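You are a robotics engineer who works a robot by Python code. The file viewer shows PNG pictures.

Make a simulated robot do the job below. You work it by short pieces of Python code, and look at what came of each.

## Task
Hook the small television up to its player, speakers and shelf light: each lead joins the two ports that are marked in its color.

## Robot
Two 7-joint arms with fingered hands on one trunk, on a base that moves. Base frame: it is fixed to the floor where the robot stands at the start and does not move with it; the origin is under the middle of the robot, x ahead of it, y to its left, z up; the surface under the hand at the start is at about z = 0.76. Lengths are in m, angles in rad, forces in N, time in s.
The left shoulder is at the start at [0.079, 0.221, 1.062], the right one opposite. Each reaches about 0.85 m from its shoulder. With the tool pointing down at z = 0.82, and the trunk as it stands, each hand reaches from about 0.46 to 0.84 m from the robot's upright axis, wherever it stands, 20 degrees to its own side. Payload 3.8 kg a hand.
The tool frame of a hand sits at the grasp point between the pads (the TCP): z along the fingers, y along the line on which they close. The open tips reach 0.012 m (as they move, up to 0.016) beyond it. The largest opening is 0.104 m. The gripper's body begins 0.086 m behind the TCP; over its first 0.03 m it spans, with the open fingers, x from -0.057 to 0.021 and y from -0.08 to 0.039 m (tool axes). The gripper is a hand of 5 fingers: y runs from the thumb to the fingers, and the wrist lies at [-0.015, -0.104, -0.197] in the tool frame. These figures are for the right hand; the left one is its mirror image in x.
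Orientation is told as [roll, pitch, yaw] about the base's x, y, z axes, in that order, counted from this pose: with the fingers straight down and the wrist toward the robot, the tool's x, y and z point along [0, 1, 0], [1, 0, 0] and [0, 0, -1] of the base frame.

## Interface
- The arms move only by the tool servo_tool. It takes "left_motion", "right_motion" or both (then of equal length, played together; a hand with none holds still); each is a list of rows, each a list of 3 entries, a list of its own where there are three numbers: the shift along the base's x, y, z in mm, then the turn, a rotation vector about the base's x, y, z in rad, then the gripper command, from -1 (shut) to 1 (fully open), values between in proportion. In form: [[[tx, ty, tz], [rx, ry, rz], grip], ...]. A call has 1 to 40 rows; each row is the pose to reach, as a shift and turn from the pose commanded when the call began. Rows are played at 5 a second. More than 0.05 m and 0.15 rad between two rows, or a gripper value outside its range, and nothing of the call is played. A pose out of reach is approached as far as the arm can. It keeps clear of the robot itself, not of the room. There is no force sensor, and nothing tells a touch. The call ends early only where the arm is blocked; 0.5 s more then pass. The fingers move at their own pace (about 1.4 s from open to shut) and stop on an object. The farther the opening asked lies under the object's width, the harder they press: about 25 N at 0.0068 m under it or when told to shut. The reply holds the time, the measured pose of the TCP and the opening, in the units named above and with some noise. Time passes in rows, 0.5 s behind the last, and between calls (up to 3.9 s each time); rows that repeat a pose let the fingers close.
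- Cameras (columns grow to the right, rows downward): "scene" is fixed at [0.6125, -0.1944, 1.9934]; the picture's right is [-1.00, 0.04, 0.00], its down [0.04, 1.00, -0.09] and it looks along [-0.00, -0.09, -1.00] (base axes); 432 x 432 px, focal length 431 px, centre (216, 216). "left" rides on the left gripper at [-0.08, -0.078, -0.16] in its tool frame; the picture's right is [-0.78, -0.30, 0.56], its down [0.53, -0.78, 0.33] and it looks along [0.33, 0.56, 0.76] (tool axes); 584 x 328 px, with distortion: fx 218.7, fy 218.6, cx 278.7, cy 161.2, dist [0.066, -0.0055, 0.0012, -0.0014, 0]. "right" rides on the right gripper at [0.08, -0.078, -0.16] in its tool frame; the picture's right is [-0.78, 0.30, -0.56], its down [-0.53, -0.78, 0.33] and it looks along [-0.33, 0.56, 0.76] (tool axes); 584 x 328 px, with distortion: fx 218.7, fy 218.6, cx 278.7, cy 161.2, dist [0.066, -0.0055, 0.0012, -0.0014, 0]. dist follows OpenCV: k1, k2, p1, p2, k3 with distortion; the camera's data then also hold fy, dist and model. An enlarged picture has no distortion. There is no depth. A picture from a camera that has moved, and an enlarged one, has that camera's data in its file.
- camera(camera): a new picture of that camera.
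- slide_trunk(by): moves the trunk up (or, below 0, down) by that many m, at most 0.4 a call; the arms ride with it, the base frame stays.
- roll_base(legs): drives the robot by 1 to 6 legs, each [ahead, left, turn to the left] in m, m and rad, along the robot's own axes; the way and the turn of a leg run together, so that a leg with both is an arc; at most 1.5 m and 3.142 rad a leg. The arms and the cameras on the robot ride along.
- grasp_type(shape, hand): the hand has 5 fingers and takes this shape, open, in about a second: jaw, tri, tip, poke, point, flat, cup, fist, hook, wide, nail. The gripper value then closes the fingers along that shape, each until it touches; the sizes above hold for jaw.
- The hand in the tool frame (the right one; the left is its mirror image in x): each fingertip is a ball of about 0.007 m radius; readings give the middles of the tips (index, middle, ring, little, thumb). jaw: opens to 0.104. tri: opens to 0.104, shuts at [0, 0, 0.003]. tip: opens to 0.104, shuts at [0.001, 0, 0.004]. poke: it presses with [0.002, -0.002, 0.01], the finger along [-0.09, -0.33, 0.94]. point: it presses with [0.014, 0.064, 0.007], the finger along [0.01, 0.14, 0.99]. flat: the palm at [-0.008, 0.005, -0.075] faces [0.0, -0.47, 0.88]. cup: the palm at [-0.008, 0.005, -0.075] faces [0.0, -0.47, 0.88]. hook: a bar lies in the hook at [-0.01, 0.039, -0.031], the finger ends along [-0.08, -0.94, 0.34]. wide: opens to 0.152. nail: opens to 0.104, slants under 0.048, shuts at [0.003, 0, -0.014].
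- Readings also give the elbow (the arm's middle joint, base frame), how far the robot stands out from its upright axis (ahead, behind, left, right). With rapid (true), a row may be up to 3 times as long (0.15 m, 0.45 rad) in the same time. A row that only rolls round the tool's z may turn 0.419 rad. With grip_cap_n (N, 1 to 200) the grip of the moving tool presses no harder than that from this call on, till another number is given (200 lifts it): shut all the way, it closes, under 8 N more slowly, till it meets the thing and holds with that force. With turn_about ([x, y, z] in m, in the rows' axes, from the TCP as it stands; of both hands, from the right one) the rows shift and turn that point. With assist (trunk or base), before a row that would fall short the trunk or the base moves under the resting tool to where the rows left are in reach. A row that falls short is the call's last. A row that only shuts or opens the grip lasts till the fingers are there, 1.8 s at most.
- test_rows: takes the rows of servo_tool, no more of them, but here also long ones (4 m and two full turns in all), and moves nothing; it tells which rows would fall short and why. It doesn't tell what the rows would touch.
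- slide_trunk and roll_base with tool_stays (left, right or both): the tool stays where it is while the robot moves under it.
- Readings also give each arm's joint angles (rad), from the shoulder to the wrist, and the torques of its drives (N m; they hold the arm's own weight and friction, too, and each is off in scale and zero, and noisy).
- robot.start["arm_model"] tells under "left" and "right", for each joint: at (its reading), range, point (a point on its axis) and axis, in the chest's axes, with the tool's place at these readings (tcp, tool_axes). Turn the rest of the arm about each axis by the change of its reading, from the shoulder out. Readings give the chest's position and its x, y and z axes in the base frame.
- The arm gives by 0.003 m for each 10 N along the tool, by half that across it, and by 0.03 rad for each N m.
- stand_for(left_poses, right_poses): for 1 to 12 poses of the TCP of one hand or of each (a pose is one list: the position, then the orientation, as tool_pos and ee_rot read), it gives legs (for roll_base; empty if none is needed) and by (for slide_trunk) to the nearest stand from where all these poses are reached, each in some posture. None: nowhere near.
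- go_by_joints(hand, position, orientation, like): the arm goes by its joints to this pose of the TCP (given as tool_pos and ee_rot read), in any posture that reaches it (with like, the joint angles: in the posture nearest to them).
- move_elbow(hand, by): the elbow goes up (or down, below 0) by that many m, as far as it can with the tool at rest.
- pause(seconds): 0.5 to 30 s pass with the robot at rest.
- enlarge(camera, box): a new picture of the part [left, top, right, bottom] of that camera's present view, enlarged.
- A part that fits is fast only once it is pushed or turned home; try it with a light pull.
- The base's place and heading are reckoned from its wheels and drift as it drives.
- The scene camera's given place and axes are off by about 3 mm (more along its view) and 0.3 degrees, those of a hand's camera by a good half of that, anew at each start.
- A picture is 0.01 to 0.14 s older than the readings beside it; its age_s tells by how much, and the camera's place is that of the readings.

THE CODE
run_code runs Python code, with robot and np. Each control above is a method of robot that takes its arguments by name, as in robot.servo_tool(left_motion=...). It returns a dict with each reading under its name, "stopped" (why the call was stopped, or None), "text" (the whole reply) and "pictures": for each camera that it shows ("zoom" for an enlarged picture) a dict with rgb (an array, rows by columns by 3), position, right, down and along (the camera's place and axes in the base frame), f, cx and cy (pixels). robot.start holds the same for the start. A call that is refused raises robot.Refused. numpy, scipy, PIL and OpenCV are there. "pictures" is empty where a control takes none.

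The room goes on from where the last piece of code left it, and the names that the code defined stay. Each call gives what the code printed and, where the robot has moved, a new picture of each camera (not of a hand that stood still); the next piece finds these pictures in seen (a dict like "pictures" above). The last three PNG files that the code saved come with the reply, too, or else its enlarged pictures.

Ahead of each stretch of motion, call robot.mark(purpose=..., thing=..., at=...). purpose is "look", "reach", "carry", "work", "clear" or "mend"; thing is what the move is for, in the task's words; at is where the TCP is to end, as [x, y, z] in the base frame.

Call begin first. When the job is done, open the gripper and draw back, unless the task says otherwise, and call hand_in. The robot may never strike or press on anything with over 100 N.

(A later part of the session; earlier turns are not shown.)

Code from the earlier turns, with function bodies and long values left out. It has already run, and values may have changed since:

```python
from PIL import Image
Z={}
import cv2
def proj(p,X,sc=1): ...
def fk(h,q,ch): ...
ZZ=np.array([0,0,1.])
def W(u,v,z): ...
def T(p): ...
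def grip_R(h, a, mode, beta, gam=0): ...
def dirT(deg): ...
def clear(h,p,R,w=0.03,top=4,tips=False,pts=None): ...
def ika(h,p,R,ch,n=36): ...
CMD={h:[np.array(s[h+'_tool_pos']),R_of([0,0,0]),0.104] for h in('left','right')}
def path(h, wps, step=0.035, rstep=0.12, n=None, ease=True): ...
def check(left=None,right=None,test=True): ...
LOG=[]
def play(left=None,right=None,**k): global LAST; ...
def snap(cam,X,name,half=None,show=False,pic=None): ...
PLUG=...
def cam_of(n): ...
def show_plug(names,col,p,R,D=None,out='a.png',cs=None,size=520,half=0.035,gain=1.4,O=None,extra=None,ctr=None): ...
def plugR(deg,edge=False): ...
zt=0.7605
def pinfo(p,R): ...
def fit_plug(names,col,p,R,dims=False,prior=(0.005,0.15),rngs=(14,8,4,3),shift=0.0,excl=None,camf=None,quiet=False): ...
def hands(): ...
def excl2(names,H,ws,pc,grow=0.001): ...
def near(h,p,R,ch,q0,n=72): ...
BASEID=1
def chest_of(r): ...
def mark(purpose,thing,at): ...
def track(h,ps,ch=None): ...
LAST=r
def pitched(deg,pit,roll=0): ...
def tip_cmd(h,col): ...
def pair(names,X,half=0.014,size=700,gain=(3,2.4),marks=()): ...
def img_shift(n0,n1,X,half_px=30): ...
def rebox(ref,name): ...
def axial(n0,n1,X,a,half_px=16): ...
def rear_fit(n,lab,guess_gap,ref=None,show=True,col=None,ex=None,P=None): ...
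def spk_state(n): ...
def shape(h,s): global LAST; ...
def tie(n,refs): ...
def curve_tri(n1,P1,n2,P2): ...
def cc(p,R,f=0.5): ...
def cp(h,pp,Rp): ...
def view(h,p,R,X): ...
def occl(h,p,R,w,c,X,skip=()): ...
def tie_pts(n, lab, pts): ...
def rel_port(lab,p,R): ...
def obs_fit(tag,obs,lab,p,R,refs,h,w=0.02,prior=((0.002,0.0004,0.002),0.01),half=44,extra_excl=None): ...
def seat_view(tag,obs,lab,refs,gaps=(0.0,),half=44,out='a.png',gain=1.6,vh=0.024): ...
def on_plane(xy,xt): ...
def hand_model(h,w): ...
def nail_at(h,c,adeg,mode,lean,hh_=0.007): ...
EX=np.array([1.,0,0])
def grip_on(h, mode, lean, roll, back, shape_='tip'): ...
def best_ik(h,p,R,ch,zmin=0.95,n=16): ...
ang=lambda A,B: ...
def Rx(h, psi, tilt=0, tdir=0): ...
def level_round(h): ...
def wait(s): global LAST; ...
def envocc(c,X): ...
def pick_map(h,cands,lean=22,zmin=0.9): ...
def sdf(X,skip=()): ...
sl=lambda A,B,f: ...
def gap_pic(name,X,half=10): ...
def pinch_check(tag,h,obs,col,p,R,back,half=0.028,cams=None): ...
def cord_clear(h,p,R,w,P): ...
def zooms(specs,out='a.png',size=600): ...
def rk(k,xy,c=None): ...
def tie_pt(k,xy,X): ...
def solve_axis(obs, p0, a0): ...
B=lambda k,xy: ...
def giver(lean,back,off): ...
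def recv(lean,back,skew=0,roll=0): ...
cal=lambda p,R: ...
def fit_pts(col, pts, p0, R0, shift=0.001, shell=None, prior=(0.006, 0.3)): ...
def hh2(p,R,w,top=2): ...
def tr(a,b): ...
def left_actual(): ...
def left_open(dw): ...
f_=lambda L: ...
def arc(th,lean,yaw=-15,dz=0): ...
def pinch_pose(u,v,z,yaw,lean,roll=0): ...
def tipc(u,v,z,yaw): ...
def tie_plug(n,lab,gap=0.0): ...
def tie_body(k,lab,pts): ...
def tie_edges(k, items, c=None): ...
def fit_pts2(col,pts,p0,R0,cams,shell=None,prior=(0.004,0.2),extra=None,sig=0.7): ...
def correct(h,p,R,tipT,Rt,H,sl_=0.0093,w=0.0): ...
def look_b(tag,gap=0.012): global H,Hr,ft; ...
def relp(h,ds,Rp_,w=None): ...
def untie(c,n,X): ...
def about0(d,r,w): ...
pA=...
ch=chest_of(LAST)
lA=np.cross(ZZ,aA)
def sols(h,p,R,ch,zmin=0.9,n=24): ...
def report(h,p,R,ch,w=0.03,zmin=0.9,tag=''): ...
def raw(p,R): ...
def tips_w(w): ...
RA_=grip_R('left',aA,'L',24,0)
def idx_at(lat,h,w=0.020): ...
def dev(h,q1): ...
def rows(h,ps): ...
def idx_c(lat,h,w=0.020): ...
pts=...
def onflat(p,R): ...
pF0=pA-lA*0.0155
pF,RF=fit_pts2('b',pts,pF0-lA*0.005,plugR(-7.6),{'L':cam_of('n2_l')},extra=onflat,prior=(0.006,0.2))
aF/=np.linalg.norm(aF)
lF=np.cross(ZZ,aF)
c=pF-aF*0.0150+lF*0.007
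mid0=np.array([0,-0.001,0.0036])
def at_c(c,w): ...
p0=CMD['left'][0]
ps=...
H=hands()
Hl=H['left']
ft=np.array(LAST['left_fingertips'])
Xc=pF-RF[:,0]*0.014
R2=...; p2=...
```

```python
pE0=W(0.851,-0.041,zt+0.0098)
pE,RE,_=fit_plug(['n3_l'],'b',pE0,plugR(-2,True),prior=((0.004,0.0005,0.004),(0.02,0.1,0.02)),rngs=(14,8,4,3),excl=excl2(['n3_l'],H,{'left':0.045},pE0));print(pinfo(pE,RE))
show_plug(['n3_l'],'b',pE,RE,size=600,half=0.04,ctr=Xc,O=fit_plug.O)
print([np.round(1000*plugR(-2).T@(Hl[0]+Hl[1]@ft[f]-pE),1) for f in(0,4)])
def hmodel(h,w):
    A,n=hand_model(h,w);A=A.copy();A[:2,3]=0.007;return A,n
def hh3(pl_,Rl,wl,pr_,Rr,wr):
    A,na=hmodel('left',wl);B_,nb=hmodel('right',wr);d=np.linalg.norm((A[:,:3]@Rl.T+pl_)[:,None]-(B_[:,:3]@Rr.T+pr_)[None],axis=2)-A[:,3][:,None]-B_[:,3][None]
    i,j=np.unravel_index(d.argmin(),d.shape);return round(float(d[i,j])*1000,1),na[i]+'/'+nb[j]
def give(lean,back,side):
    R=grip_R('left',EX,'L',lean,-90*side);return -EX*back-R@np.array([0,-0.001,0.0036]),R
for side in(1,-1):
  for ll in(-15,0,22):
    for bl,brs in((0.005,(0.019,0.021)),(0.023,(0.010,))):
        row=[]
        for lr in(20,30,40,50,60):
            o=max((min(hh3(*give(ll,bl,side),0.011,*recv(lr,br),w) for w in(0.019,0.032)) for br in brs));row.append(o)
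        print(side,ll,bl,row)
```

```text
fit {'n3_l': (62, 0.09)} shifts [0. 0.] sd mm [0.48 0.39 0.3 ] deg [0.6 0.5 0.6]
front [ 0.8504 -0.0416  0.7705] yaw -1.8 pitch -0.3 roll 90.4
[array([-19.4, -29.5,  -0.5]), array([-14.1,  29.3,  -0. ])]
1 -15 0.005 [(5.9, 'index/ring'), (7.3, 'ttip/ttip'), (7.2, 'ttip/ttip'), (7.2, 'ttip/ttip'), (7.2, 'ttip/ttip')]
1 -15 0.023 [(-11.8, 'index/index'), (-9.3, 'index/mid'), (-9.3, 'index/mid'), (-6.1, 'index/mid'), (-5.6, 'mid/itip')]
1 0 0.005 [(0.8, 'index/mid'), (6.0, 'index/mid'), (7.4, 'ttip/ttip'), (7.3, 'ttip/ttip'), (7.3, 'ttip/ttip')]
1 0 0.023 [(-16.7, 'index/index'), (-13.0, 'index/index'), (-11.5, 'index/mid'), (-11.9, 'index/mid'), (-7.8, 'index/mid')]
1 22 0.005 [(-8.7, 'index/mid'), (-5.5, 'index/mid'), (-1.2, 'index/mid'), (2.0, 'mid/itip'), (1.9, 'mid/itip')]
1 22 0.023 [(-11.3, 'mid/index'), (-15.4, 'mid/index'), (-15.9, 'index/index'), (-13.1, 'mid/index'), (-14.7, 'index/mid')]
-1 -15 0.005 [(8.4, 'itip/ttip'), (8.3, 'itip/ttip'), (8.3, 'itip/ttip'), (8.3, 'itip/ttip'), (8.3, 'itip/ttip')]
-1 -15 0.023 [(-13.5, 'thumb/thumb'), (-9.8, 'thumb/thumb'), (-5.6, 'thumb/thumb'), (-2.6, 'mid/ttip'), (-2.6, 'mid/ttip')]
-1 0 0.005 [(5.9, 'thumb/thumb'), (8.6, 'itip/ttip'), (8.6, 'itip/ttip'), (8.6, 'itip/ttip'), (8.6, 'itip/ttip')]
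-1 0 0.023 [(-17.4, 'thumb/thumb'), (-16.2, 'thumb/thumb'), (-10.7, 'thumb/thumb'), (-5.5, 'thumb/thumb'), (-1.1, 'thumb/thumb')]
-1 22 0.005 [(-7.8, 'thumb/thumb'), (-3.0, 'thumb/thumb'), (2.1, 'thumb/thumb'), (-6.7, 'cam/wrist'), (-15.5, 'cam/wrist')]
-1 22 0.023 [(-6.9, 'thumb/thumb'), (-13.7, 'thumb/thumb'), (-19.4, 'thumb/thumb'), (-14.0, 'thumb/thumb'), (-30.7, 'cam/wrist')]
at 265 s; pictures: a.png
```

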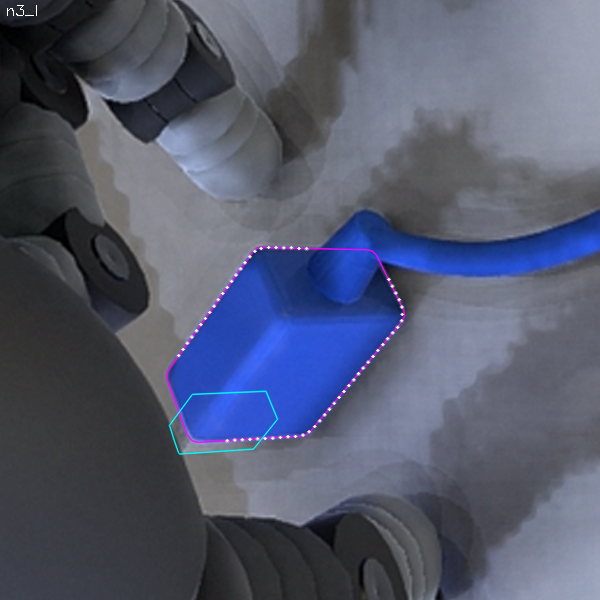

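```python
q=robot.enlarge(camera='scene',box=[130,200,310,380])['pictures']['zoom'];q['cam']='scene';q['base']=BASEID;Z['ov']=q
im=np.array(Image.fromarray(q['rgb']).resize((900,900),Image.BICUBIC));c=cam_of('ov');k=900/q['rgb'].shape[1]
for u in np.arange(0.45,0.86,0.05):
    for v in np.arange(-0.1,0.31,0.05):
        x=proj(c,W(u,v,zt))[0]*k;cv2.circle(im,tuple(np.round(x).astype(int)),2,(255,0,0),-1)
        if round(u*100)%10==0 and round(v*100)%10==0:cv2.putText(im,'%.1f,%.1f'%(u,v),tuple(np.round(x+3).astype(int)),0,0.4,(255,255,0))
Image.fromarray(im).save('a.png')
def r_pick(Xf,psi,lean=28,back=0.019):
    p_,R_=recv(lean,back);Rq=plugR(psi);return W(Xf[0],Xf[1],zt+0.008)+Rq@p_,Rq@R_
def l_hold(Xf,psi,lean=-20,back=0.004,w=0.02):
    R=grip_R('left',dirT(psi),'L',lean,0);return W(Xf[0],Xf[1],zt+0.019)-dirT(psi)*back-R@tips_w(w)[0],R
for X in((0.66,0.11),(0.68,0.12),(0.66,0.14),(0.68,0.15),(0.70,0.15)):
  for psi in(-10,5,20):
    pr,Rr=r_pick(X,psi);pl,Rl=l_hold(X,psi)
    report('right',pr,Rr,ch,0.034,tag=f'{X} {psi} R');report('left',pl,Rl,ch,0.02,tag='     L hh %s'%(hh3(pl,Rl,0.02,pr,Rr,0.034),))
```

```text
(0.66, 0.11) -10 R 0.12 [ 1.56 -0.29 -1.6   0.99  1.18 -0.69 -0.5 ] [ 0.34 -0.23  0.99] 6:lens/cam 9:table/index 26:light/cam
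     L hh (3.7, 'index/little') 0.45 [ 1.76  0.88 -1.81  0.94  2.41 -1.53 -1.37] [0.45 0.3  1.04] 13:Lspk/wrist 23:table/index 65:screen/mid
(0.66, 0.11) 5 R 0.13 [ 1.66 -0.28 -1.72  0.91  1.77 -0.63 -1.08] [ 0.34 -0.23  1.01] 4:lens/cam 9:table/index 26:light/cam
     L hh (3.7, 'index/little') 0.44 [ 1.78  1.04 -1.83  1.16  2.42 -1.31 -1.15] [0.43 0.34 1.05] 23:table/index 30:Lspk/wrist 72:screen/index
(0.66, 0.11) 20 R 0.07 [ 1.59 -0.33 -1.6   0.69  1.99 -0.85 -1.62] [ 0.34 -0.22  1.  ] 4:lens/cam 9:table/index 26:light/cam
     L hh (3.7, 'index/little') 0.47 [ 1.83  1.18 -1.87  1.37  2.39 -1.09 -0.92] [0.4  0.37 1.05] 23:table/index 61:Lspk/wrist 76:screen/index
(0.68, 0.12) -10 R 0.0 [ 1.63 -0.4  -1.7   0.79  1.42 -0.62 -0.63] [ 0.34 -0.2   1.01] 9:table/index 12:lens/cam 28:light/cam
     L hh (3.7, 'index/little') 0.39 [ 1.72  0.79 -1.78  0.74  2.41 -1.62 -1.45] [0.46 0.28 1.04] -3:Lspk/wrist 23:table/index 75:screen/mid
(0.68, 0.12) 5 R 0.0 [ 1.59 -0.4  -1.61  0.67  1.76 -0.71 -1.23] [ 0.34 -0.2   1.  ] 4:lens/cam 9:table/index 26:light/cam
     L hh (3.7, 'index/little') 0.43 [ 1.75  0.97 -1.8   1.    2.43 -1.38 -1.21] [0.44 0.32 1.04] 11:Lspk/wrist 23:table/index 81:screen/index
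(0.68, 0.12) 20 R none 0
     L hh (3.7, 'index/little') 0.45 [ 1.79  1.13 -1.83  1.24  2.41 -1.15 -0.97] [0.41 0.36 1.05] 23:table/index 42:Lspk/wrist 86:screen/index
(0.66, 0.14) -10 R none 0
     L hh (3.7, 'index/little') 0.43 [ 1.74  0.92 -1.79  0.92  2.39 -1.58 -1.42] [0.45 0.31 1.04] 3:Lspk/wrist 23:table/index 95:screen/mid
(0.66, 0.14) 5 R 0.01 [ 1.62 -0.39 -1.69  0.77  1.74 -0.65 -1.1 ] [ 0.34 -0.2   1.01] 4:lens/cam 9:table/index 26:light/cam
     L hh (3.7, 'index/little') 0.45 [ 1.76  1.08 -1.81  1.13  2.41 -1.37 -1.2 ] [0.42 0.35 1.05] 23:table/index 28:Lspk/wrist 102:screen/index
(0.66, 0.14) 20 R none 0
     L hh (3.7, 'index/little') 0.47 [ 1.79  1.22 -1.83  1.33  2.39 -1.14 -0.97] [0.39 0.38 1.05] 23:table/index 61:Lspk/wrist 106:screen/index
(0.68, 0.15) -10 R none 0
     L hh (3.7, 'index/little') 0.34 [ 1.71  0.81 -1.77  0.69  2.39 -1.67 -1.5 ] [0.46 0.28 1.03] -11:Lspk/wrist 23:table/index 105:screen/mid
(0.68, 0.15) 5 R none 0
     L hh (3.7, 'index/little') 0.44 [ 1.74  1.   -1.78  0.96  2.42 -1.43 -1.25] [0.43 0.33 1.04] 11:Lspk/wrist 23:table/index 111:screen/index
(0.68, 0.15) 20 R none 0
     L hh (3.7, 'index/little') 0.45 [ 1.76  1.16 -1.8   1.2   2.41 -1.2  -1.02] [0.4  0.37 1.05] 23:table/index 42:Lspk/wrist 115:screen/index
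(0.7, 0.15) -10 R none 0
     L hh (3.7, 'index/little') none 0
(0.7, 0.15) 5 R none 0
     L hh (3.7, 'index/little') 0.43 [ 1.72  0.9  -1.77  0.78  2.44 -1.5  -1.3 ] [0.45 0.31 1.04] -4:Lspk/wrist 23:table/index 111:screen/index
(0.7, 0.15) 20 R none 0
     L hh (3.7, 'index/little') 0.43 [ 1.74  1.08 -1.78  1.06  2.43 -1.25 -1.05] [0.42 0.35 1.04] 23:table/index 24:Lspk/wrist 115:screen/index
at 265 s; pictures: a.png
```

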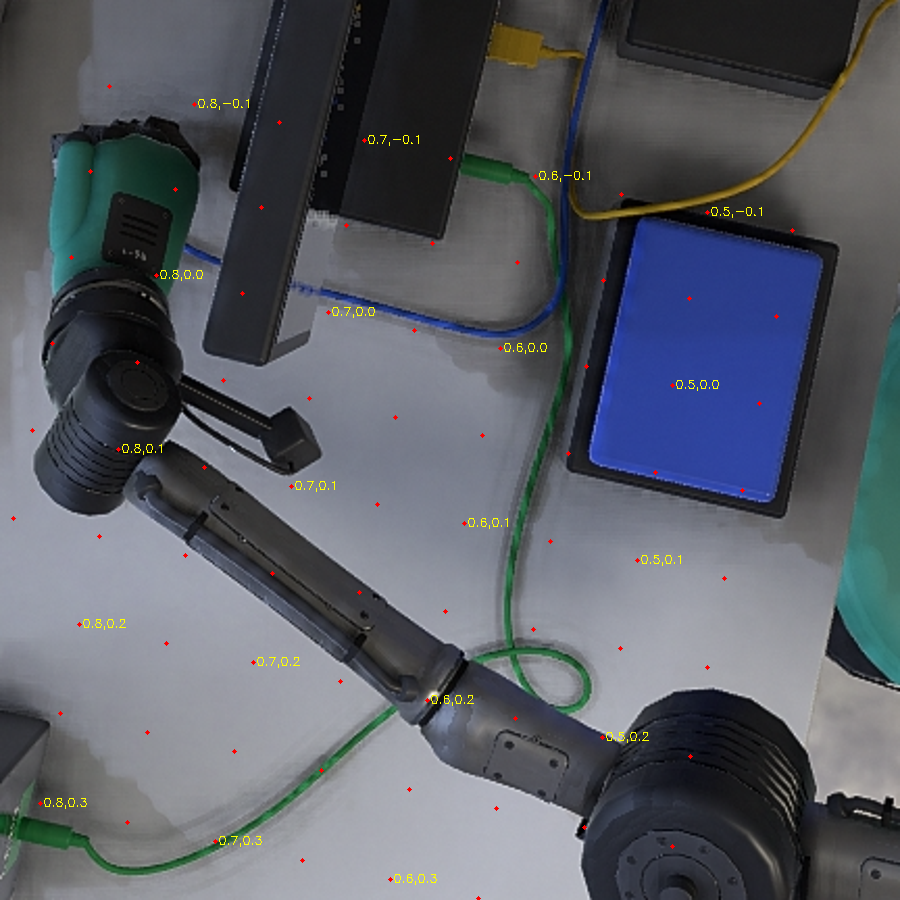

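```python
def score(h,p,R,w,ch=ch,zmin=0.93,n=16):
    S=[x for x in ika(h,p,R,ch,n) if x[2][2]>zmin and x[1][5]<0]
    if not S:return None
    o=[]
    for x in S:
        cl=[y for y in clear(h,p,R,w,3,pts=fk(h,x[1],ch)[2]) if y[1]!='table'][0];o.append((min(x[0],0.4)+0.004*min(cl[0],30),round(x[0],2),cl,x[1]))
    return max(o,key=lambda y:y[0])
out=[]
for u in(0.63,0.645,0.66):
  for v in(0.05,0.07,0.09,0.11):
    for psi in(0,15,30):
      for lr in(23,):
        pr,Rr=r_pick((u,v),psi,lr);pl,Rl=l_hold((u,v),psi,-25)
        r=score('right',pr,Rr,0.034);l=score('left',pl,Rl,0.02)
        if r and l:out.append((r[0]+l[0],u,v,psi,lr,r[1],r[2],l[1],l[2],hh3(pl,Rl,0.02,pr,Rr,0.034)))
for o in sorted(out,reverse=True)[:14]:print(o[1:])
```

```text
(0.63, 0.05, 15, 23, np.float64(0.34), (2, 'light', 'palm'), np.float64(0.59), (27, 'screen', 'mid'), (2.8, 'index/little'))
(0.645, 0.07, 0, 23, np.float64(0.27), (17, 'lens', 'cam'), np.float64(0.53), (32, 'screen', 'mid'), (2.8, 'index/little'))
(0.645, 0.05, 0, 23, np.float64(0.33), (17, 'lens', 'cam'), np.float64(0.56), (14, 'screen', 'palm'), (2.8, 'index/little'))
(0.63, 0.05, 0, 23, np.float64(0.36), (3, 'lens', 'palm'), np.float64(0.41), (18, 'screen', 'palm'), (2.8, 'index/little'))
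(0.645, 0.05, 15, 23, np.float64(0.29), (15, 'light', 'palm'), np.float64(0.58), (22, 'screen', 'index'), (2.8, 'index/little'))
(0.63, 0.07, 0, 23, np.float64(0.3), (4, 'lens', 'palm'), np.float64(0.56), (36, 'screen', 'palm'), (2.8, 'index/little'))
(0.63, 0.07, 15, 23, np.float64(0.28), (7, 'lens', 'palm'), np.float64(0.56), (45, 'screen', 'mid'), (2.8, 'index/little'))
(0.645, 0.07, 15, 23, np.float64(0.23), (17, 'lens', 'cam'), np.float64(0.55), (39, 'screen', 'index'), (2.8, 'index/little'))
(0.66, 0.07, 0, 23, np.float64(0.22), (17, 'lens', 'cam'), np.float64(0.49), (29, 'Lspk', 'wrist'), (2.8, 'index/little'))
(0.66, 0.05, 0, 23, np.float64(0.29), (17, 'lens', 'cam'), np.float64(0.52), (11, 'screen', 'index'), (2.8, 'index/little'))
(0.63, 0.09, 0, 23, np.float64(0.24), (7, 'lens', 'palm'), np.float64(0.53), (38, 'Lspk', 'wrist'), (2.8, 'index/little'))
(0.63, 0.09, 15, 23, np.float64(0.22), (11, 'lens', 'palm'), np.float64(0.53), (63, 'Lspk', 'wrist'), (2.8, 'index/little'))
(0.645, 0.09, 0, 23, np.float64(0.2), (17, 'lens', 'cam'), np.float64(0.5), (26, 'Lspk', 'wrist'), (2.8, 'index/little'))
(0.63, 0.05, 30, 23, np.float64(0.25), (0, 'light', 'index'), np.float64(0.77), (36, 'screen', 'index'), (2.8, 'index/little'))
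at 265 s; pictures: none, as the robot has not moved
```

```python
p0,R0_,_=CMD['left']
mark('carry','blue lead',p0+W(-0.085,0.175,0))
play(left=[(p0+ZZ*0.0005,R0_,0.0),(p0+ZZ*0.0005,R0_,0.0)],grip_cap_n=8)
print(np.round(np.array(LAST['left_fingertips'])[[0,4]]*1000,1))
ps=path('left',[(p0+W(-0.002,0.012,0.016),R0_,0.0),(p0+W(-0.02,0.08,0.028),R0_,0.0),(p0+W(-0.075,0.16,0.022),R0_,0.0),(p0+W(-0.085,0.175,0.001),R0_,0.0)],step=0.03)
_=track('left',ps);check(left=ps)
play(left=ps)
H=hands();Hl=H['left'];ft=np.array(LAST['left_fingertips']);print(np.round(ft[[0,4]]*1000,1))
Xc=Hl[0];snap('left',Xc,'n4_l',half=60);snap('scene',Xc,'n4_s',half=60)
pE2=pE+Hl[0]-p0-W(0.001,0,0.002)
show_plug(['n4_l'],'b',pE2,plugR(-6,True),size=700,half=0.05,ctr=Xc)
```

```text
left T [ 0.8328 -0.0401  0.7726] err mm [1.3 0.1 1.4] rot [ 1.083 -2.878  0.333] w 0.0177 q [ 1.46  0.45 -1.02  0.66  1.66 -1.04 -1.58] elb [0.47 0.19 0.98]
[[  0.1  18.7   4.1]
 [  1.6 -16.4   3.8]]
left track: unreachable [] min margin 0.7 max jump 0.12 min clear (10, 'table', 'index') end elbow [0.38 0.35 0.95] q [ 0.93  1.01 -0.58  1.35  1.68 -1.14 -1.54]
left 9 rows; min clear ((10, 'table', 'index'), 8)
every row is in reach
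left fingertips at the last pose, as now bent (base frame): [[0.752, -0.069, 0.768], [0.748, -0.043, 0.818], [0.761, -0.045, 0.832], [0.768, -0.047, 0.843], [0.766, -0.037, 0.768]]
left T [0.7454 0.1334 0.7725] err mm [-1.2 -1.3  0.8] rot [ 1.083 -2.878  0.338] w 0.0082 q [ 1.15  1.12 -0.95  1.35  1.89 -1.   -1.58] elb [0.39 0.37 0.98]
[[ -1.4  11.2   4.3]
 [  0.  -11.7   1.8]]
at 269 s; pictures: scene, left, a.png
```

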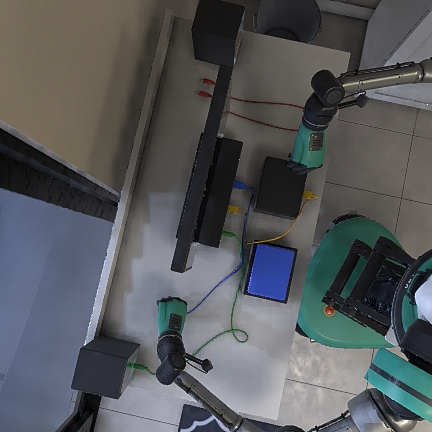

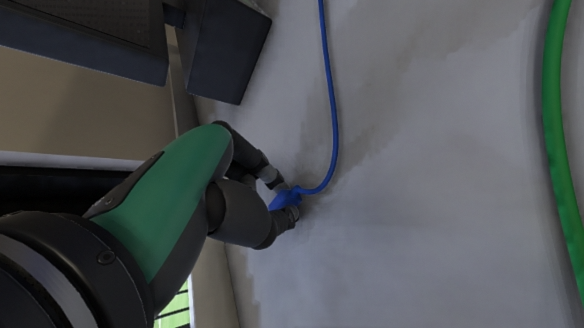

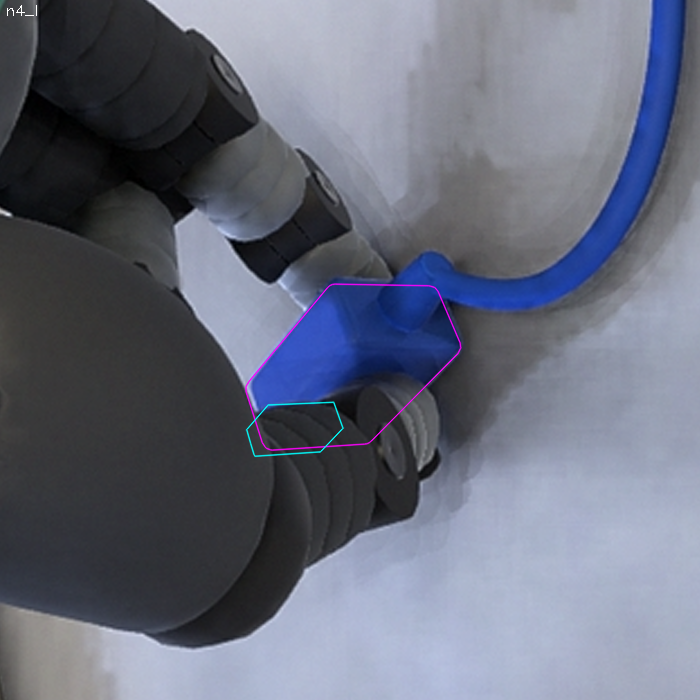

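```python
p0,R0_,_=CMD['left'];lH=-R0_[:,1]
ps=[(p0,R0_,0.045),(p0+ZZ*0.004-lH*0.002,R0_,0.045),(p0+ZZ*0.011-lH*0.008,R0_,0.045)]
mark('work','blue lead',ps[-1][0])
play(left=ps)
H=hands();Hl=H['left'];ft=np.array(LAST['left_fingertips']);print(np.round(ft[[0,4]]*1000,1))
snap('left',Xc,'n5_l',half=60)
pE0=pE2.copy();pE0[2]=zt+0.0098
pE,RE,_=fit_plug(['n5_l'],'b',pE0,plugR(-6,True),prior=((0.004,0.0005,0.004),(0.02,0.15,0.02)),rngs=(14,8,4,3),excl=excl2(['n5_l'],H,{'left':0.045},pE0));print(pinfo(pE,RE))
show_plug(['n5_l'],'b',pE,RE,size=700,half=0.05,ctr=Xc,O=fit_plug.O)
aA=RE[:,0]*[1,1,0];aA/=np.linalg.norm(aA);lA=np.cross(ZZ,aA);cA=pE-aA*0.015;cA[2]=zt
print([np.round(1000*np.array([aA,lA,ZZ])@(Hl[0]+Hl[1]@ft[f]-cA),1) for f in(0,4)])
```

```text
left T [0.7449 0.1258 0.7819] err mm [-0.6 -1.  -0.8] rot [ 1.081 -2.877  0.333] w 0.0436 q [ 1.17  1.11 -0.95  1.37  1.87 -1.01 -1.54] elb [0.39 0.37 0.99]
[[ -0.1  27.7   3.8]
 [  0.  -27.4   3.1]]
fit {'n5_l': (61, 0.07)} shifts [0. 0.] sd mm [0.48 0.38 0.29] deg [0.8 0.8 0.8]
front [0.7652 0.1381 0.7698] yaw 10.5 pitch -0.7 roll 90.0
[array([-12.8, -35.3,  18. ]), array([ 4.3, 17.1, 18.4])]
at 271 s; pictures: scene, left, a.png
```

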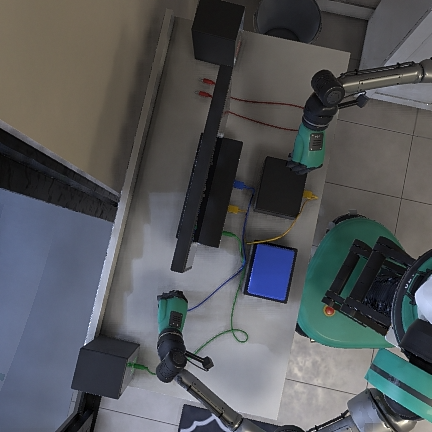

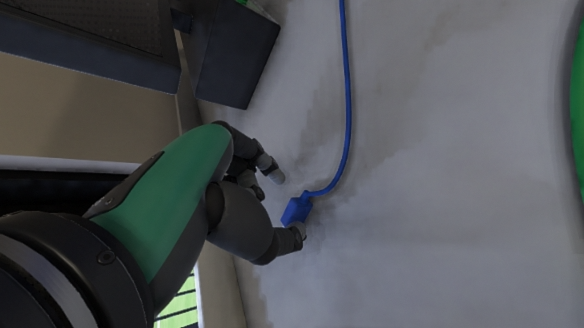

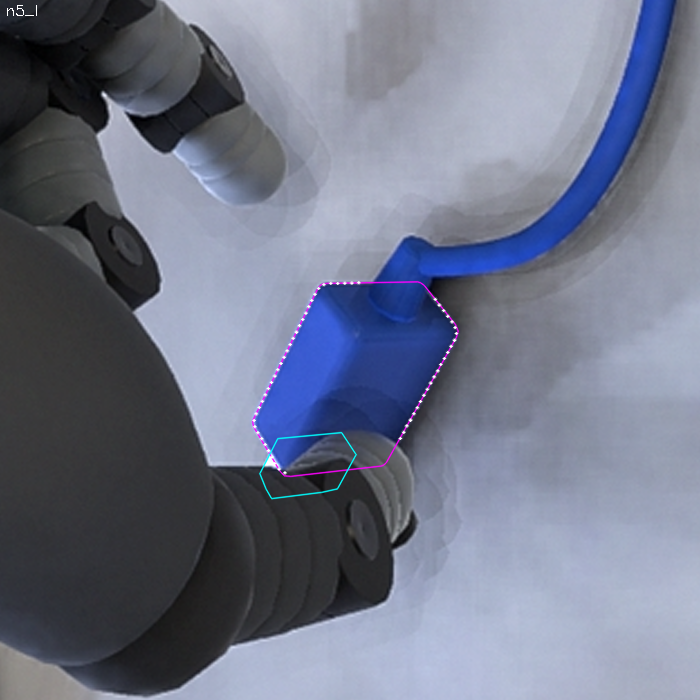

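```python
RA_=grip_R('left',aA,'L',24,0)
def th_c(lat,h,f=1,w=0.045):
    R=sl(CMD['left'][1],RA_,f);p=cA+lA*lat/1000+ZZ*h/1000-R@ft[4];return (p+CMD['left'][0]-Hl[0],R,w)
ps=[th_c(*x) for x in((16,20.5,0.35),(13,21.5,0.7),(8,21.5,1),(1,24,1),(-7,23.5,1),(-13,20.5,1),(-17,19,1),(-13,21,1),(-4,25,1),(4,24,1))]
check(left=ps)
play(left=ps)
H=hands();Hl=H['left'];ft=np.array(LAST['left_fingertips'])
pF0=pE-lA*0.019;pF0[2]=zt+0.0057;RF0=plugR(12);Xc=pF0-aA*0.008
snap('left',Xc,'n6_l',half=60)
show_plug(['n6_l'],'b',pF0,RF0,size=700,half=0.05,ctr=Xc)
```

```text
left 10 rows; min clear ((21, 'table', 'index'), 6)
every row is in reach
left fingertips at the last pose, as now bent (base frame): [[0.758, -0.102, 0.784], [0.746, -0.07, 0.835], [0.758, -0.067, 0.849], [0.766, -0.066, 0.859], [0.761, -0.045, 0.785]]
left T [0.7523 0.1136 0.7876] err mm [-0.1  0.7 -0.6] rot [ 1.923 -2.401  0.324] w 0.0441 q [ 1.18  1.15 -1.    1.54  1.57 -0.82 -1.  ] elb [0.38 0.38 0.99]
at 273 s; pictures: scene, left, a.png
```

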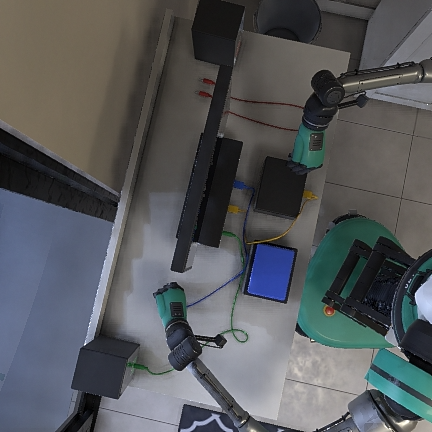

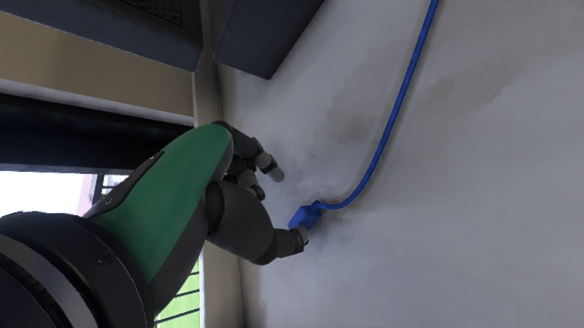

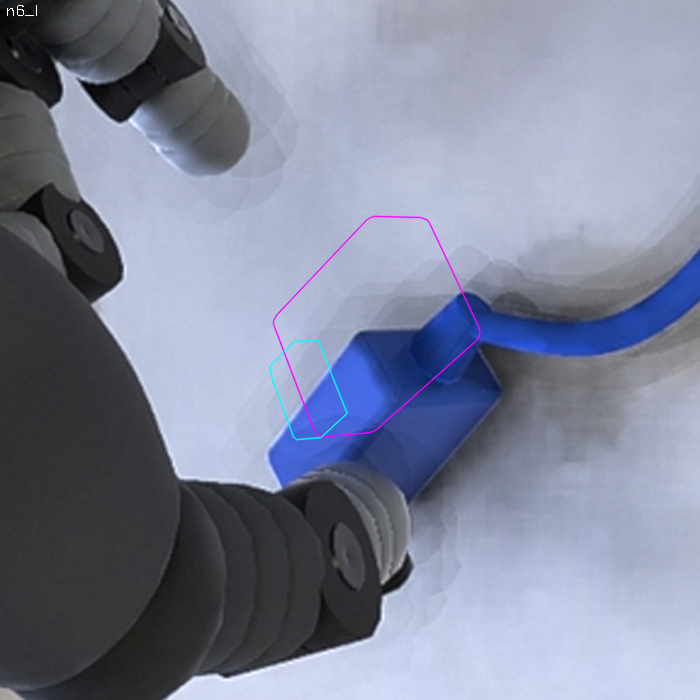

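```python
print(PLUG); print({k:(np.round(T(v[0]),3),v[2]) for k,v in CMD.items()})
r=robot.camera(camera='scene');im=r['pictures']['scene']['rgb'];Image.fromarray(im).resize((1100,1100),Image.BICUBIC).save('s.png')
r=robot.camera(camera='left');im=r['pictures']['left']['rgb'];Image.fromarray(im).resize((1168,656),Image.BICUBIC).save('l.png')
r=robot.camera(camera='right');im=r['pictures']['right']['rgb'];Image.fromarray(im).resize((1168,656),Image.BICUBIC).save('r.png')
```

```text
{'y': {'L': 0.0278, 'w': 0.0196, 't': 0.0114, 'sl': 0.0093, 'sw': 0.014, 'st': 0.0045, 'round': False}, 'b': {'L': 0.0278, 'w': 0.0196, 't': 0.0114, 'sl': 0.0093, 'sw': 0.012, 'st': 0.0045, 'round': False}, 'g': {'L': 0.0276, 'w': 0.0119, 't': 0.0119, 'sl': 0.0133, 'sw': 0.0035, 'st': 0.0035, 'round': True}, 'r': {'L': 0.0276, 'w': 0.0119, 't': 0.0119, 'sl': 0.0133, 'sw': 0.0035, 'st': 0.0035, 'round': True}}
{'left': (array([0.752, 0.113, 0.788]), 0.045), 'right': (array([ 0.499, -0.3  ,  0.944]), np.float64(0.012))}
at 273 s; pictures: s.png, l.png, r.png
```

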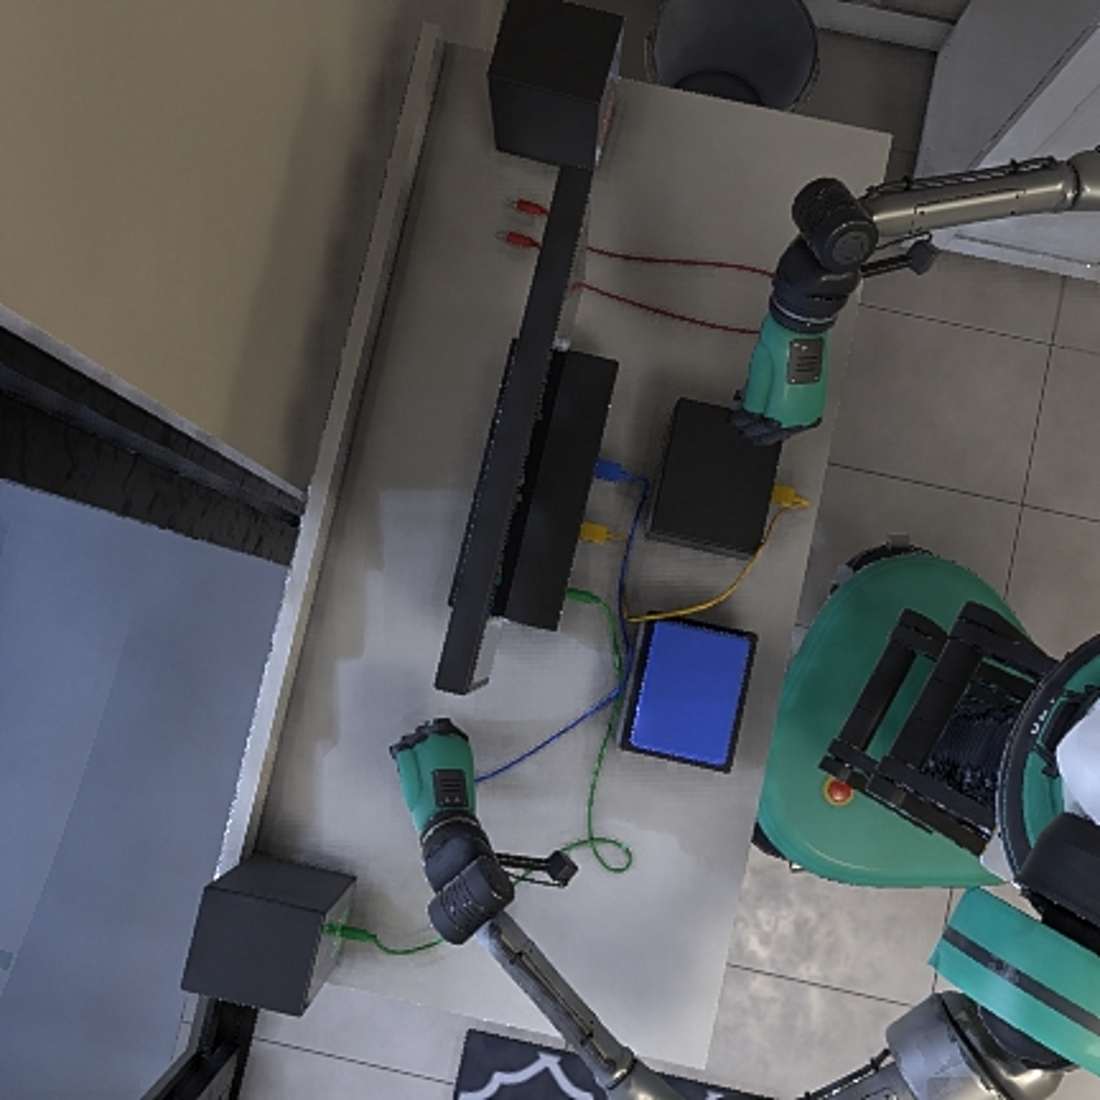

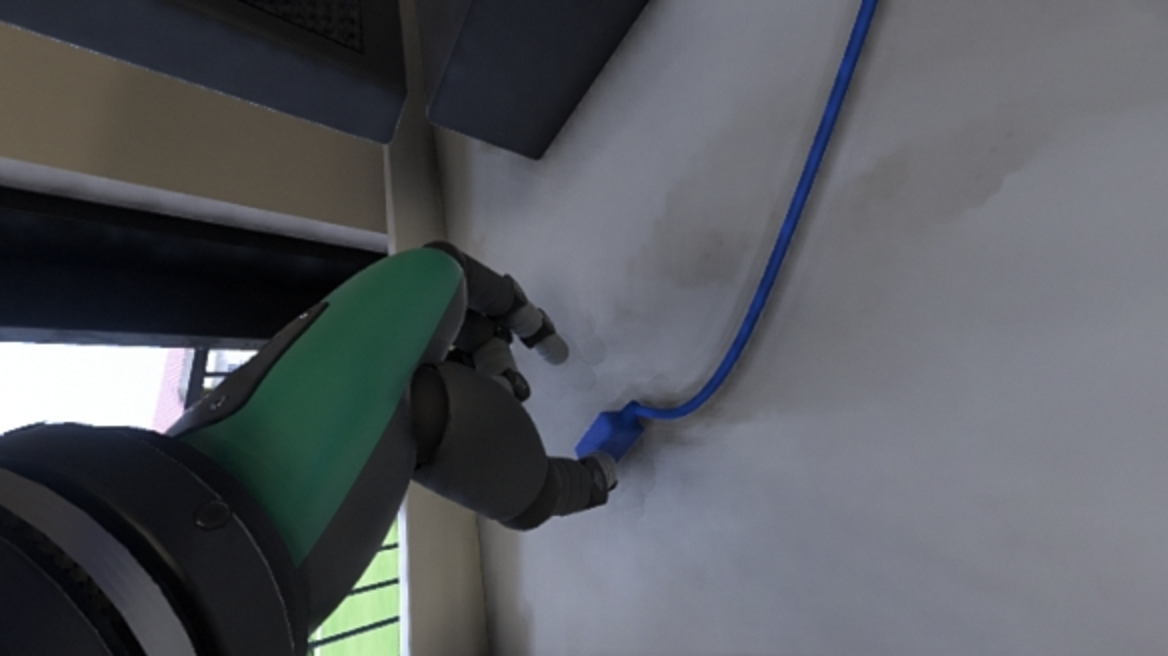

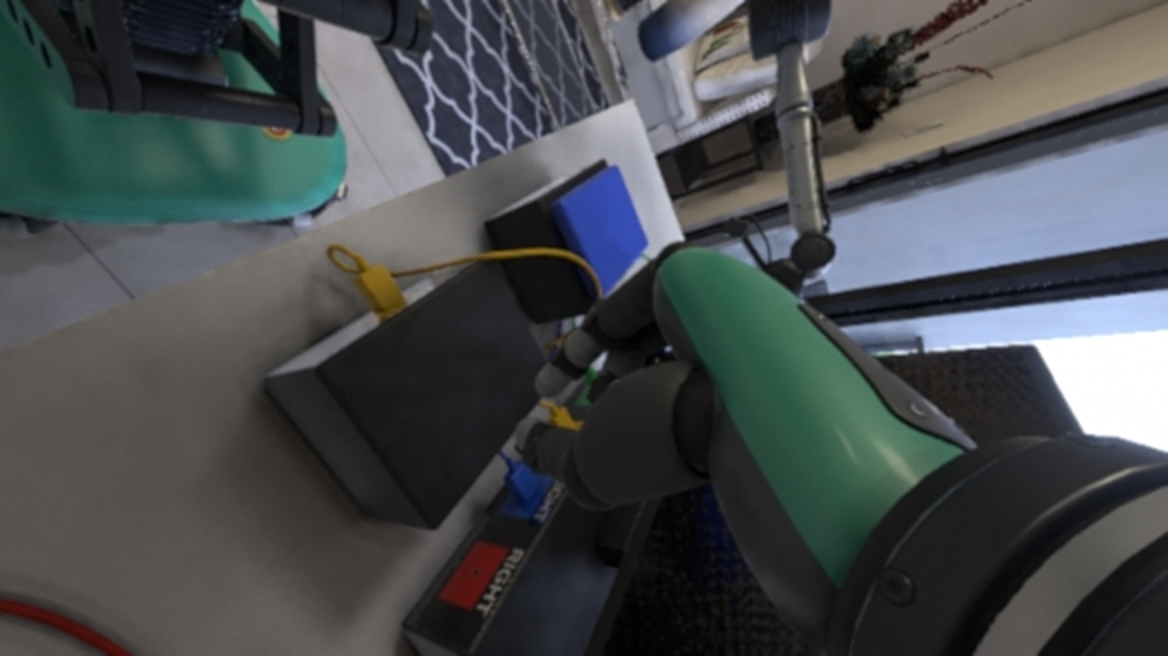

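```python
ch=chest_of(LAST)
print(pinfo(pE,RE)); print('cA',T(cA))
snap('left',cA,'o1_l',half=30);
zooms({'o1':('o1_l',cA,0.03,2.2)},size=800,out='a.png')
show_plug(['o1_l'],'b',pE,RE,out='b.png',size=700,gain=2.2)
Pf=W(0.765,0.135,zt+0.0098)
for lean in(-20,-15,-10,0,10):
    p_,R_=grip_on('left','L',lean,0,0.006);Rq=plugR(10)
    x=near('left',Pf+Rq@p_,Rq@R_,ch,np.array(LAST['left_joint angles']))
    print(lean,round(x[0],2),np.round(x[1],2),np.round(T(x[2]),2),f_(clear('left',Pf+Rq@p_,Rq@R_,0.03,3,pts=fk('left',x[1],ch)[2])))
```

```text
front [0.7652 0.1381 0.7698] yaw 10.5 pitch -0.7 roll 90.0
cA [0.7505 0.1354 0.7605]
Traceback (most recent call last):
  File "code273", line 10, in <module>
    print(lean,round(x[0],2),np.round(x[1],2),np.round(T(x[2]),2),f_(clear('left',Pf+Rq@p_,Rq@R_,0.03,3,pts=fk('left',x[1],ch)[2])))
                     ~^^^
TypeError: 'NoneType' object is not subscriptable
at 273 s; pictures: a.png, b.png
```

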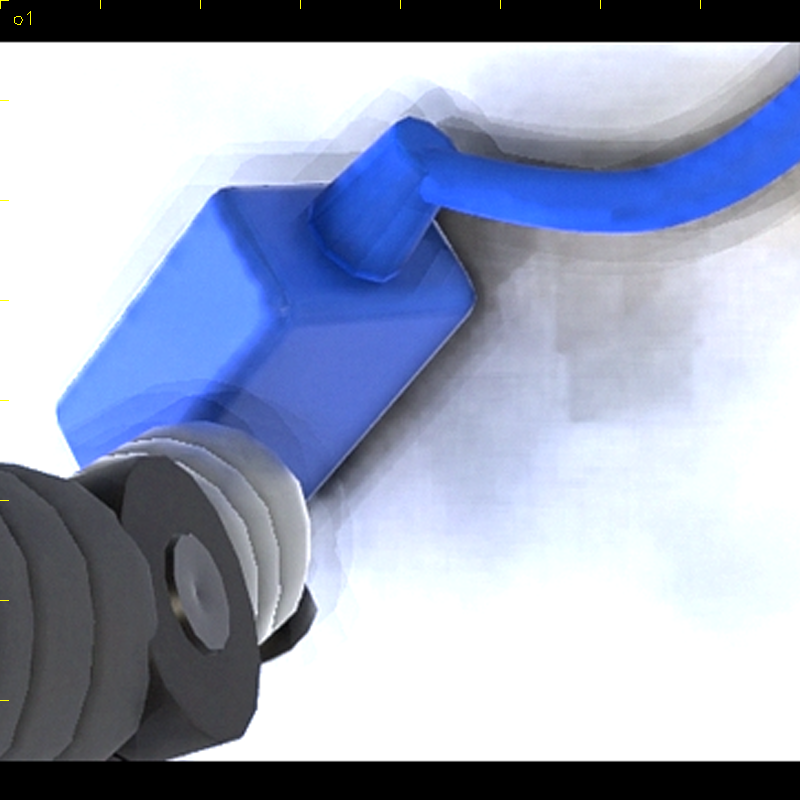

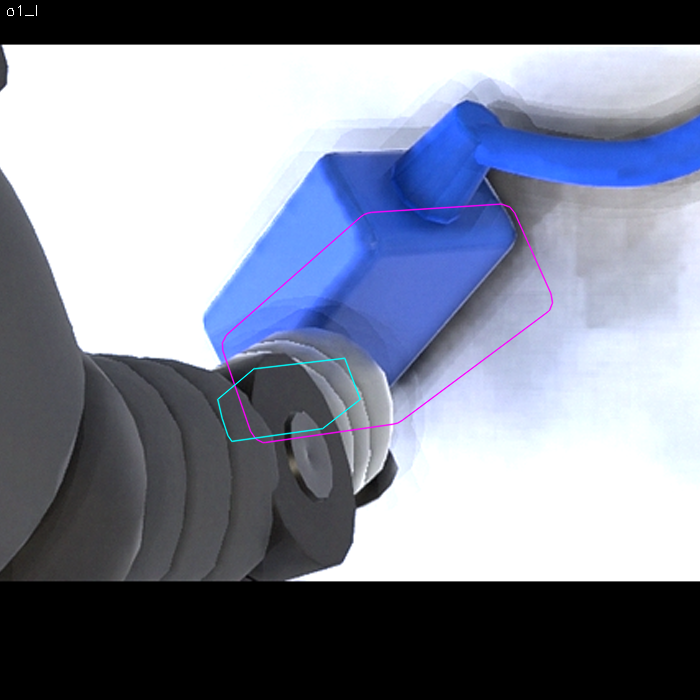

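```python
pts={'o1':[(222,187),(270,185),(320,184),(437,226),(458,262),(476,295),(420,368),(360,440),(315,492),(78,462),(57,410),(100,350),(160,270)]}
def onedge(p,R):return [(p[2]-zt-0.0098)/0.0005,R[2,0]/0.02,R[2,2]/0.06]
pA2,RA2=fit_pts2('b',pts,pE,RE,{'o1':cam_of('o1_l')},prior=(0.01,0.4),extra=onedge)
print(pinfo(pA2,RA2))
show_plug(['o1_l'],'b',pA2,RA2,out='b.png',size=700,gain=2.2)
Pf=pA2.copy();yw=np.degrees(np.arctan2(*T(RA2[:,0])[1::-1]))
for lean in(-20,-15,-10,-5,0,5,10,20):
    p_,R_=grip_on('left','L',lean,0,0.006);Rq=plugR(yw)
    x=near('left',Pf+Rq@p_,Rq@R_,ch,np.array(LAST['left_joint angles']))
    if x is None:print(lean,None);continue
    print(lean,round(x[0],2),np.round(x[1],2),np.round(T(x[2]),2),f_(clear('left',Pf+Rq@p_,Rq@R_,0.03,3,pts=fk('left',x[1],ch)[2])))
```

```text
res [ 0.6  0.1  0.  -0.4 -1.   0.1 -0.1  0.2 -0.4 -1.3  0.2 -0.4 -0.8 -1.4  0.1 -0.1] sd [0.43 0.23 0.36] [0.6 0.5 0.8]
front [0.7672 0.1353 0.7696] yaw 20.5 pitch 0.2 roll 90.4
-20 None
-15 0.49 [ 1.44  0.67 -0.93  0.53  1.77 -1.46 -1.1 ] [0.46 0.25 0.99] -20:Lspk/wrist 13:table/index 74:rim/palm
-10 0.66 [ 1.38  0.79 -0.97  0.77  1.8  -1.35 -1.04] [0.45 0.29 0.99] -6:Lspk/wrist 13:table/index 80:rim/little
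-5 0.77 [ 1.36  0.88 -1.03  0.94  1.82 -1.23 -1.  ] [0.43 0.31 0.99] 9:Lspk/wrist 13:table/index 84:screen/index
0 0.85 [ 1.3   0.94 -0.98  1.08  1.75 -1.16 -0.96] [0.42 0.32 0.98] 13:table/index 24:Lspk/wrist 79:screen/index
5 0.92 [ 1.23  0.98 -0.93  1.2   1.67 -1.09 -0.93] [0.41 0.34 0.98] 13:table/index 39:Lspk/wrist 75:screen/index
10 1.04 [ 1.26  1.05 -1.03  1.3   1.67 -0.97 -0.9 ] [0.4  0.35 0.99] 12:table/index 55:Lspk/wrist 71:screen/index
20 1.03 [ 1.14  1.12 -0.96  1.48  1.47 -0.83 -0.81] [0.39 0.37 0.98] 11:table/index 66:screen/index 85:Lspk/wrist
at 273 s; pictures: b.png
```

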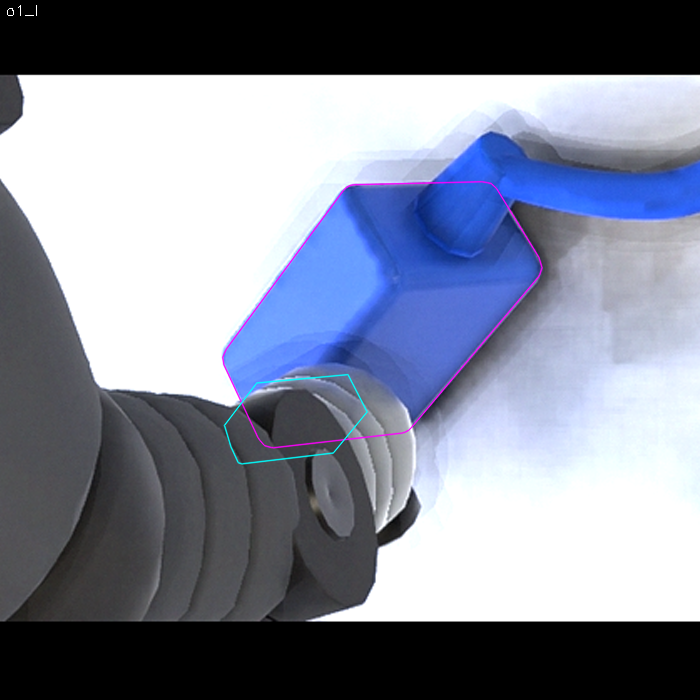

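```python
for ll in(0,-3):
  for lr in(28,32,36):
    print(ll,lr,[hh3(*give(ll,0.006,1),0.011,*recv(lr,bk),w) for bk in(0.019,0.021) for w in(0.02,0.034)])
print([np.round(l['left_joint angles'],2) for l in LOG if 'left_tool_pos' in l and abs(l['left_tool_pos'][2]-0.974)<0.012 and l['left_width']<0.015][:3])
res=[]
for u in(0.50,0.55,0.60):
  for v in(-0.06,0.0,0.06):
    for z in(0.95,1.0):
      for yw_ in(-20,0,20):
        Rq=plugR(yw_);P=W(u,v,z);pl_,Rl=give(0,0.006,1);pr_,Rr=recv(32,0.02)
        a=score('left',P+Rq@pl_,Rq@Rl,0.012,ch,zmin=0.86,n=12);b=score('right',P+Rq@pr_,Rq@Rr,0.03,ch,n=12)
        if a and b:res.append((min(a[0],b[0]),u,v,z,yw_,a[1:],b[1:]))
res.sort(key=lambda x:-x[0])
for x in res[:14]:print(np.round(x[0],2),x[1:5],x[5][0],x[5][1],np.round(x[5][2],1),'|',x[6][0],x[6][1],np.round(x[6][2],1))
```

```text
0 28 [(2.2, 'index/mid'), (2.2, 'index/mid'), (4.0, 'index/mid'), (4.0, 'index/mid')]
0 32 [(4.2, 'index/mid'), (4.2, 'index/mid'), (6.1, 'index/mid'), (6.1, 'index/mid')]
0 36 [(5.6, 'ttip/ttip'), (6.3, 'index/mid'), (7.0, 'ttip/ttip'), (8.2, 'index/mid')]
-3 28 [(3.7, 'index/mid'), (3.7, 'index/mid'), (5.5, 'index/mid'), (5.5, 'index/mid')]
-3 32 [(5.6, 'ttip/ttip'), (5.7, 'index/mid'), (6.9, 'ttip/ttip'), (7.6, 'index/mid')]
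-3 36 [(5.6, 'ttip/ttip'), (7.8, 'index/mid'), (6.9, 'ttip/ttip'), (9.7, 'index/mid')]
[array([ 1.05,  0.21, -0.44,  1.35,  1.96, -1.24, -0.92]), array([ 1.04,  0.21, -0.44,  1.34,  1.96, -1.24, -0.92]), array([ 1.04,  0.2 , -0.44,  1.34,  1.96, -1.24, -0.92])]
0.52 (0.5, 0.06, 1.0, 0) 0.46 (111, 'lens', 'thumb') [ 0.4  1.7 -0.8  2.1 -2.4 -1.4 -2.5] | 0.59 (134, 'lens', 'ttip') [ 2.2  0.2 -1.6  1.9  1.5 -0.8 -0.2]
0.52 (0.55, -0.06, 0.95, -20) 0.46 (40, 'lens', 'wrist') [ 1.7  1.  -2.1  1.5 -2.4 -1.5 -2.4] | 0.51 (83, 'lens', 'itip') [ 2.   0.4 -1.6  2.   1.2 -0.9  0.1]
0.52 (0.55, -0.06, 1.0, -20) 0.48 (52, 'screen', 'palm') [ 1.8  1.  -2.1  1.6 -2.3 -1.5 -2.3] | 0.56 (133, 'lens', 'itip') [ 2.1  0.4 -1.5  2.   1.4 -1.  -0. ]
0.52 (0.55, 0.0, 1.0, -20) 0.45 (73, 'screen', 'little') [ 1.8  1.2 -2.1  1.6 -2.4 -1.6 -2.2] | 0.62 (133, 'lens', 'itip') [ 2.2  0.2 -1.6  1.9  1.3 -1.   0.1]
0.52 (0.55, 0.06, 0.95, 0) 0.43 (66, 'lens', 'thumb') [ 1.7  1.4 -2.1  1.8 -2.4 -1.5 -2.5] | 0.54 (84, 'lens', 'ttip') [ 2.   0.1 -1.6  1.8  1.4 -0.8 -0.3]
0.52 (0.6, -0.06, 1.0, 0) 0.42 (36, 'screen', 'little') [ 1.9  1.1 -2.1  1.7 -2.1 -1.3 -2.6] | 0.8 (91, 'screen', 'little') [ 2.   0.4 -1.4  1.7  1.7 -0.9 -0.7]
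0.52 (0.6, 0.0, 0.95, 0) 0.49 (53, 'screen', 'little') [ 1.7  1.2 -2.   1.6 -2.3 -1.4 -2.5] | 0.65 (90, 'lens', 'itip') [ 1.9  0.2 -1.5  1.7  1.5 -0.8 -0.6]
0.52 (0.6, 0.0, 1.0, 0) 0.45 (53, 'screen', 'little') [ 1.9  1.2 -2.1  1.7 -2.2 -1.4 -2.5] | 0.64 (91, 'screen', 'little') [ 2.   0.2 -1.5  1.6  1.6 -0.9 -0.6]
0.52 (0.6, 0.06, 0.95, 0) 0.5 (80, 'lens', 'thumb') [ 1.6  1.3 -1.9  1.6 -2.4 -1.5 -2.4] | 0.47 (91, 'lens', 'ttip') [ 1.9  0.1 -1.5  1.5  1.5 -0.8 -0.5]
0.52 (0.6, 0.06, 1.0, 0) 0.52 (94, 'screen', 'ttip') [ 1.8  1.4 -2.   1.7 -2.3 -1.4 -2.3] | 0.46 (102, 'screen', 'ttip') [ 2.1  0.1 -1.5  1.5  1.6 -0.9 -0.5]
0.51 (0.6, 0.0, 1.0, -20) 0.39 (32, 'screen', 'little') [ 1.7  1.  -1.9  1.4 -2.4 -1.6 -2.1] | 0.55 (86, 'screen', 'little') [ 2.1  0.2 -1.5  1.7  1.3 -1.  -0.1]
0.51 (0.5, -0.06, 1.0, 0) 0.39 (48, 'lens', 'wrist') [ 0.8  1.3 -1.   2.1 -2.5 -1.  -2.6] | 0.42 (133, 'lens', 'itip') [ 2.1  0.6 -1.5  2.1  1.7 -0.8 -0.5]
0.51 (0.55, 0.0, 0.95, -20) 0.39 (46, 'lens', 'thumb') [ 1.7  1.1 -2.   1.5 -2.4 -1.6 -2.3] | 0.61 (83, 'lens', 'itip') [ 2.1  0.2 -1.6  1.9  1.2 -1.   0.2]
0.5 (0.6, -0.06, 0.95, 0) 0.38 (36, 'screen', 'little') [ 1.7  1.  -2.1  1.6 -2.2 -1.4 -2.6] | 0.78 (90, 'lens', 'itip') [ 1.9  0.4 -1.4  1.7  1.6 -0.9 -0.7]
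at 273 s; pictures: none, as the robot has not moved
```

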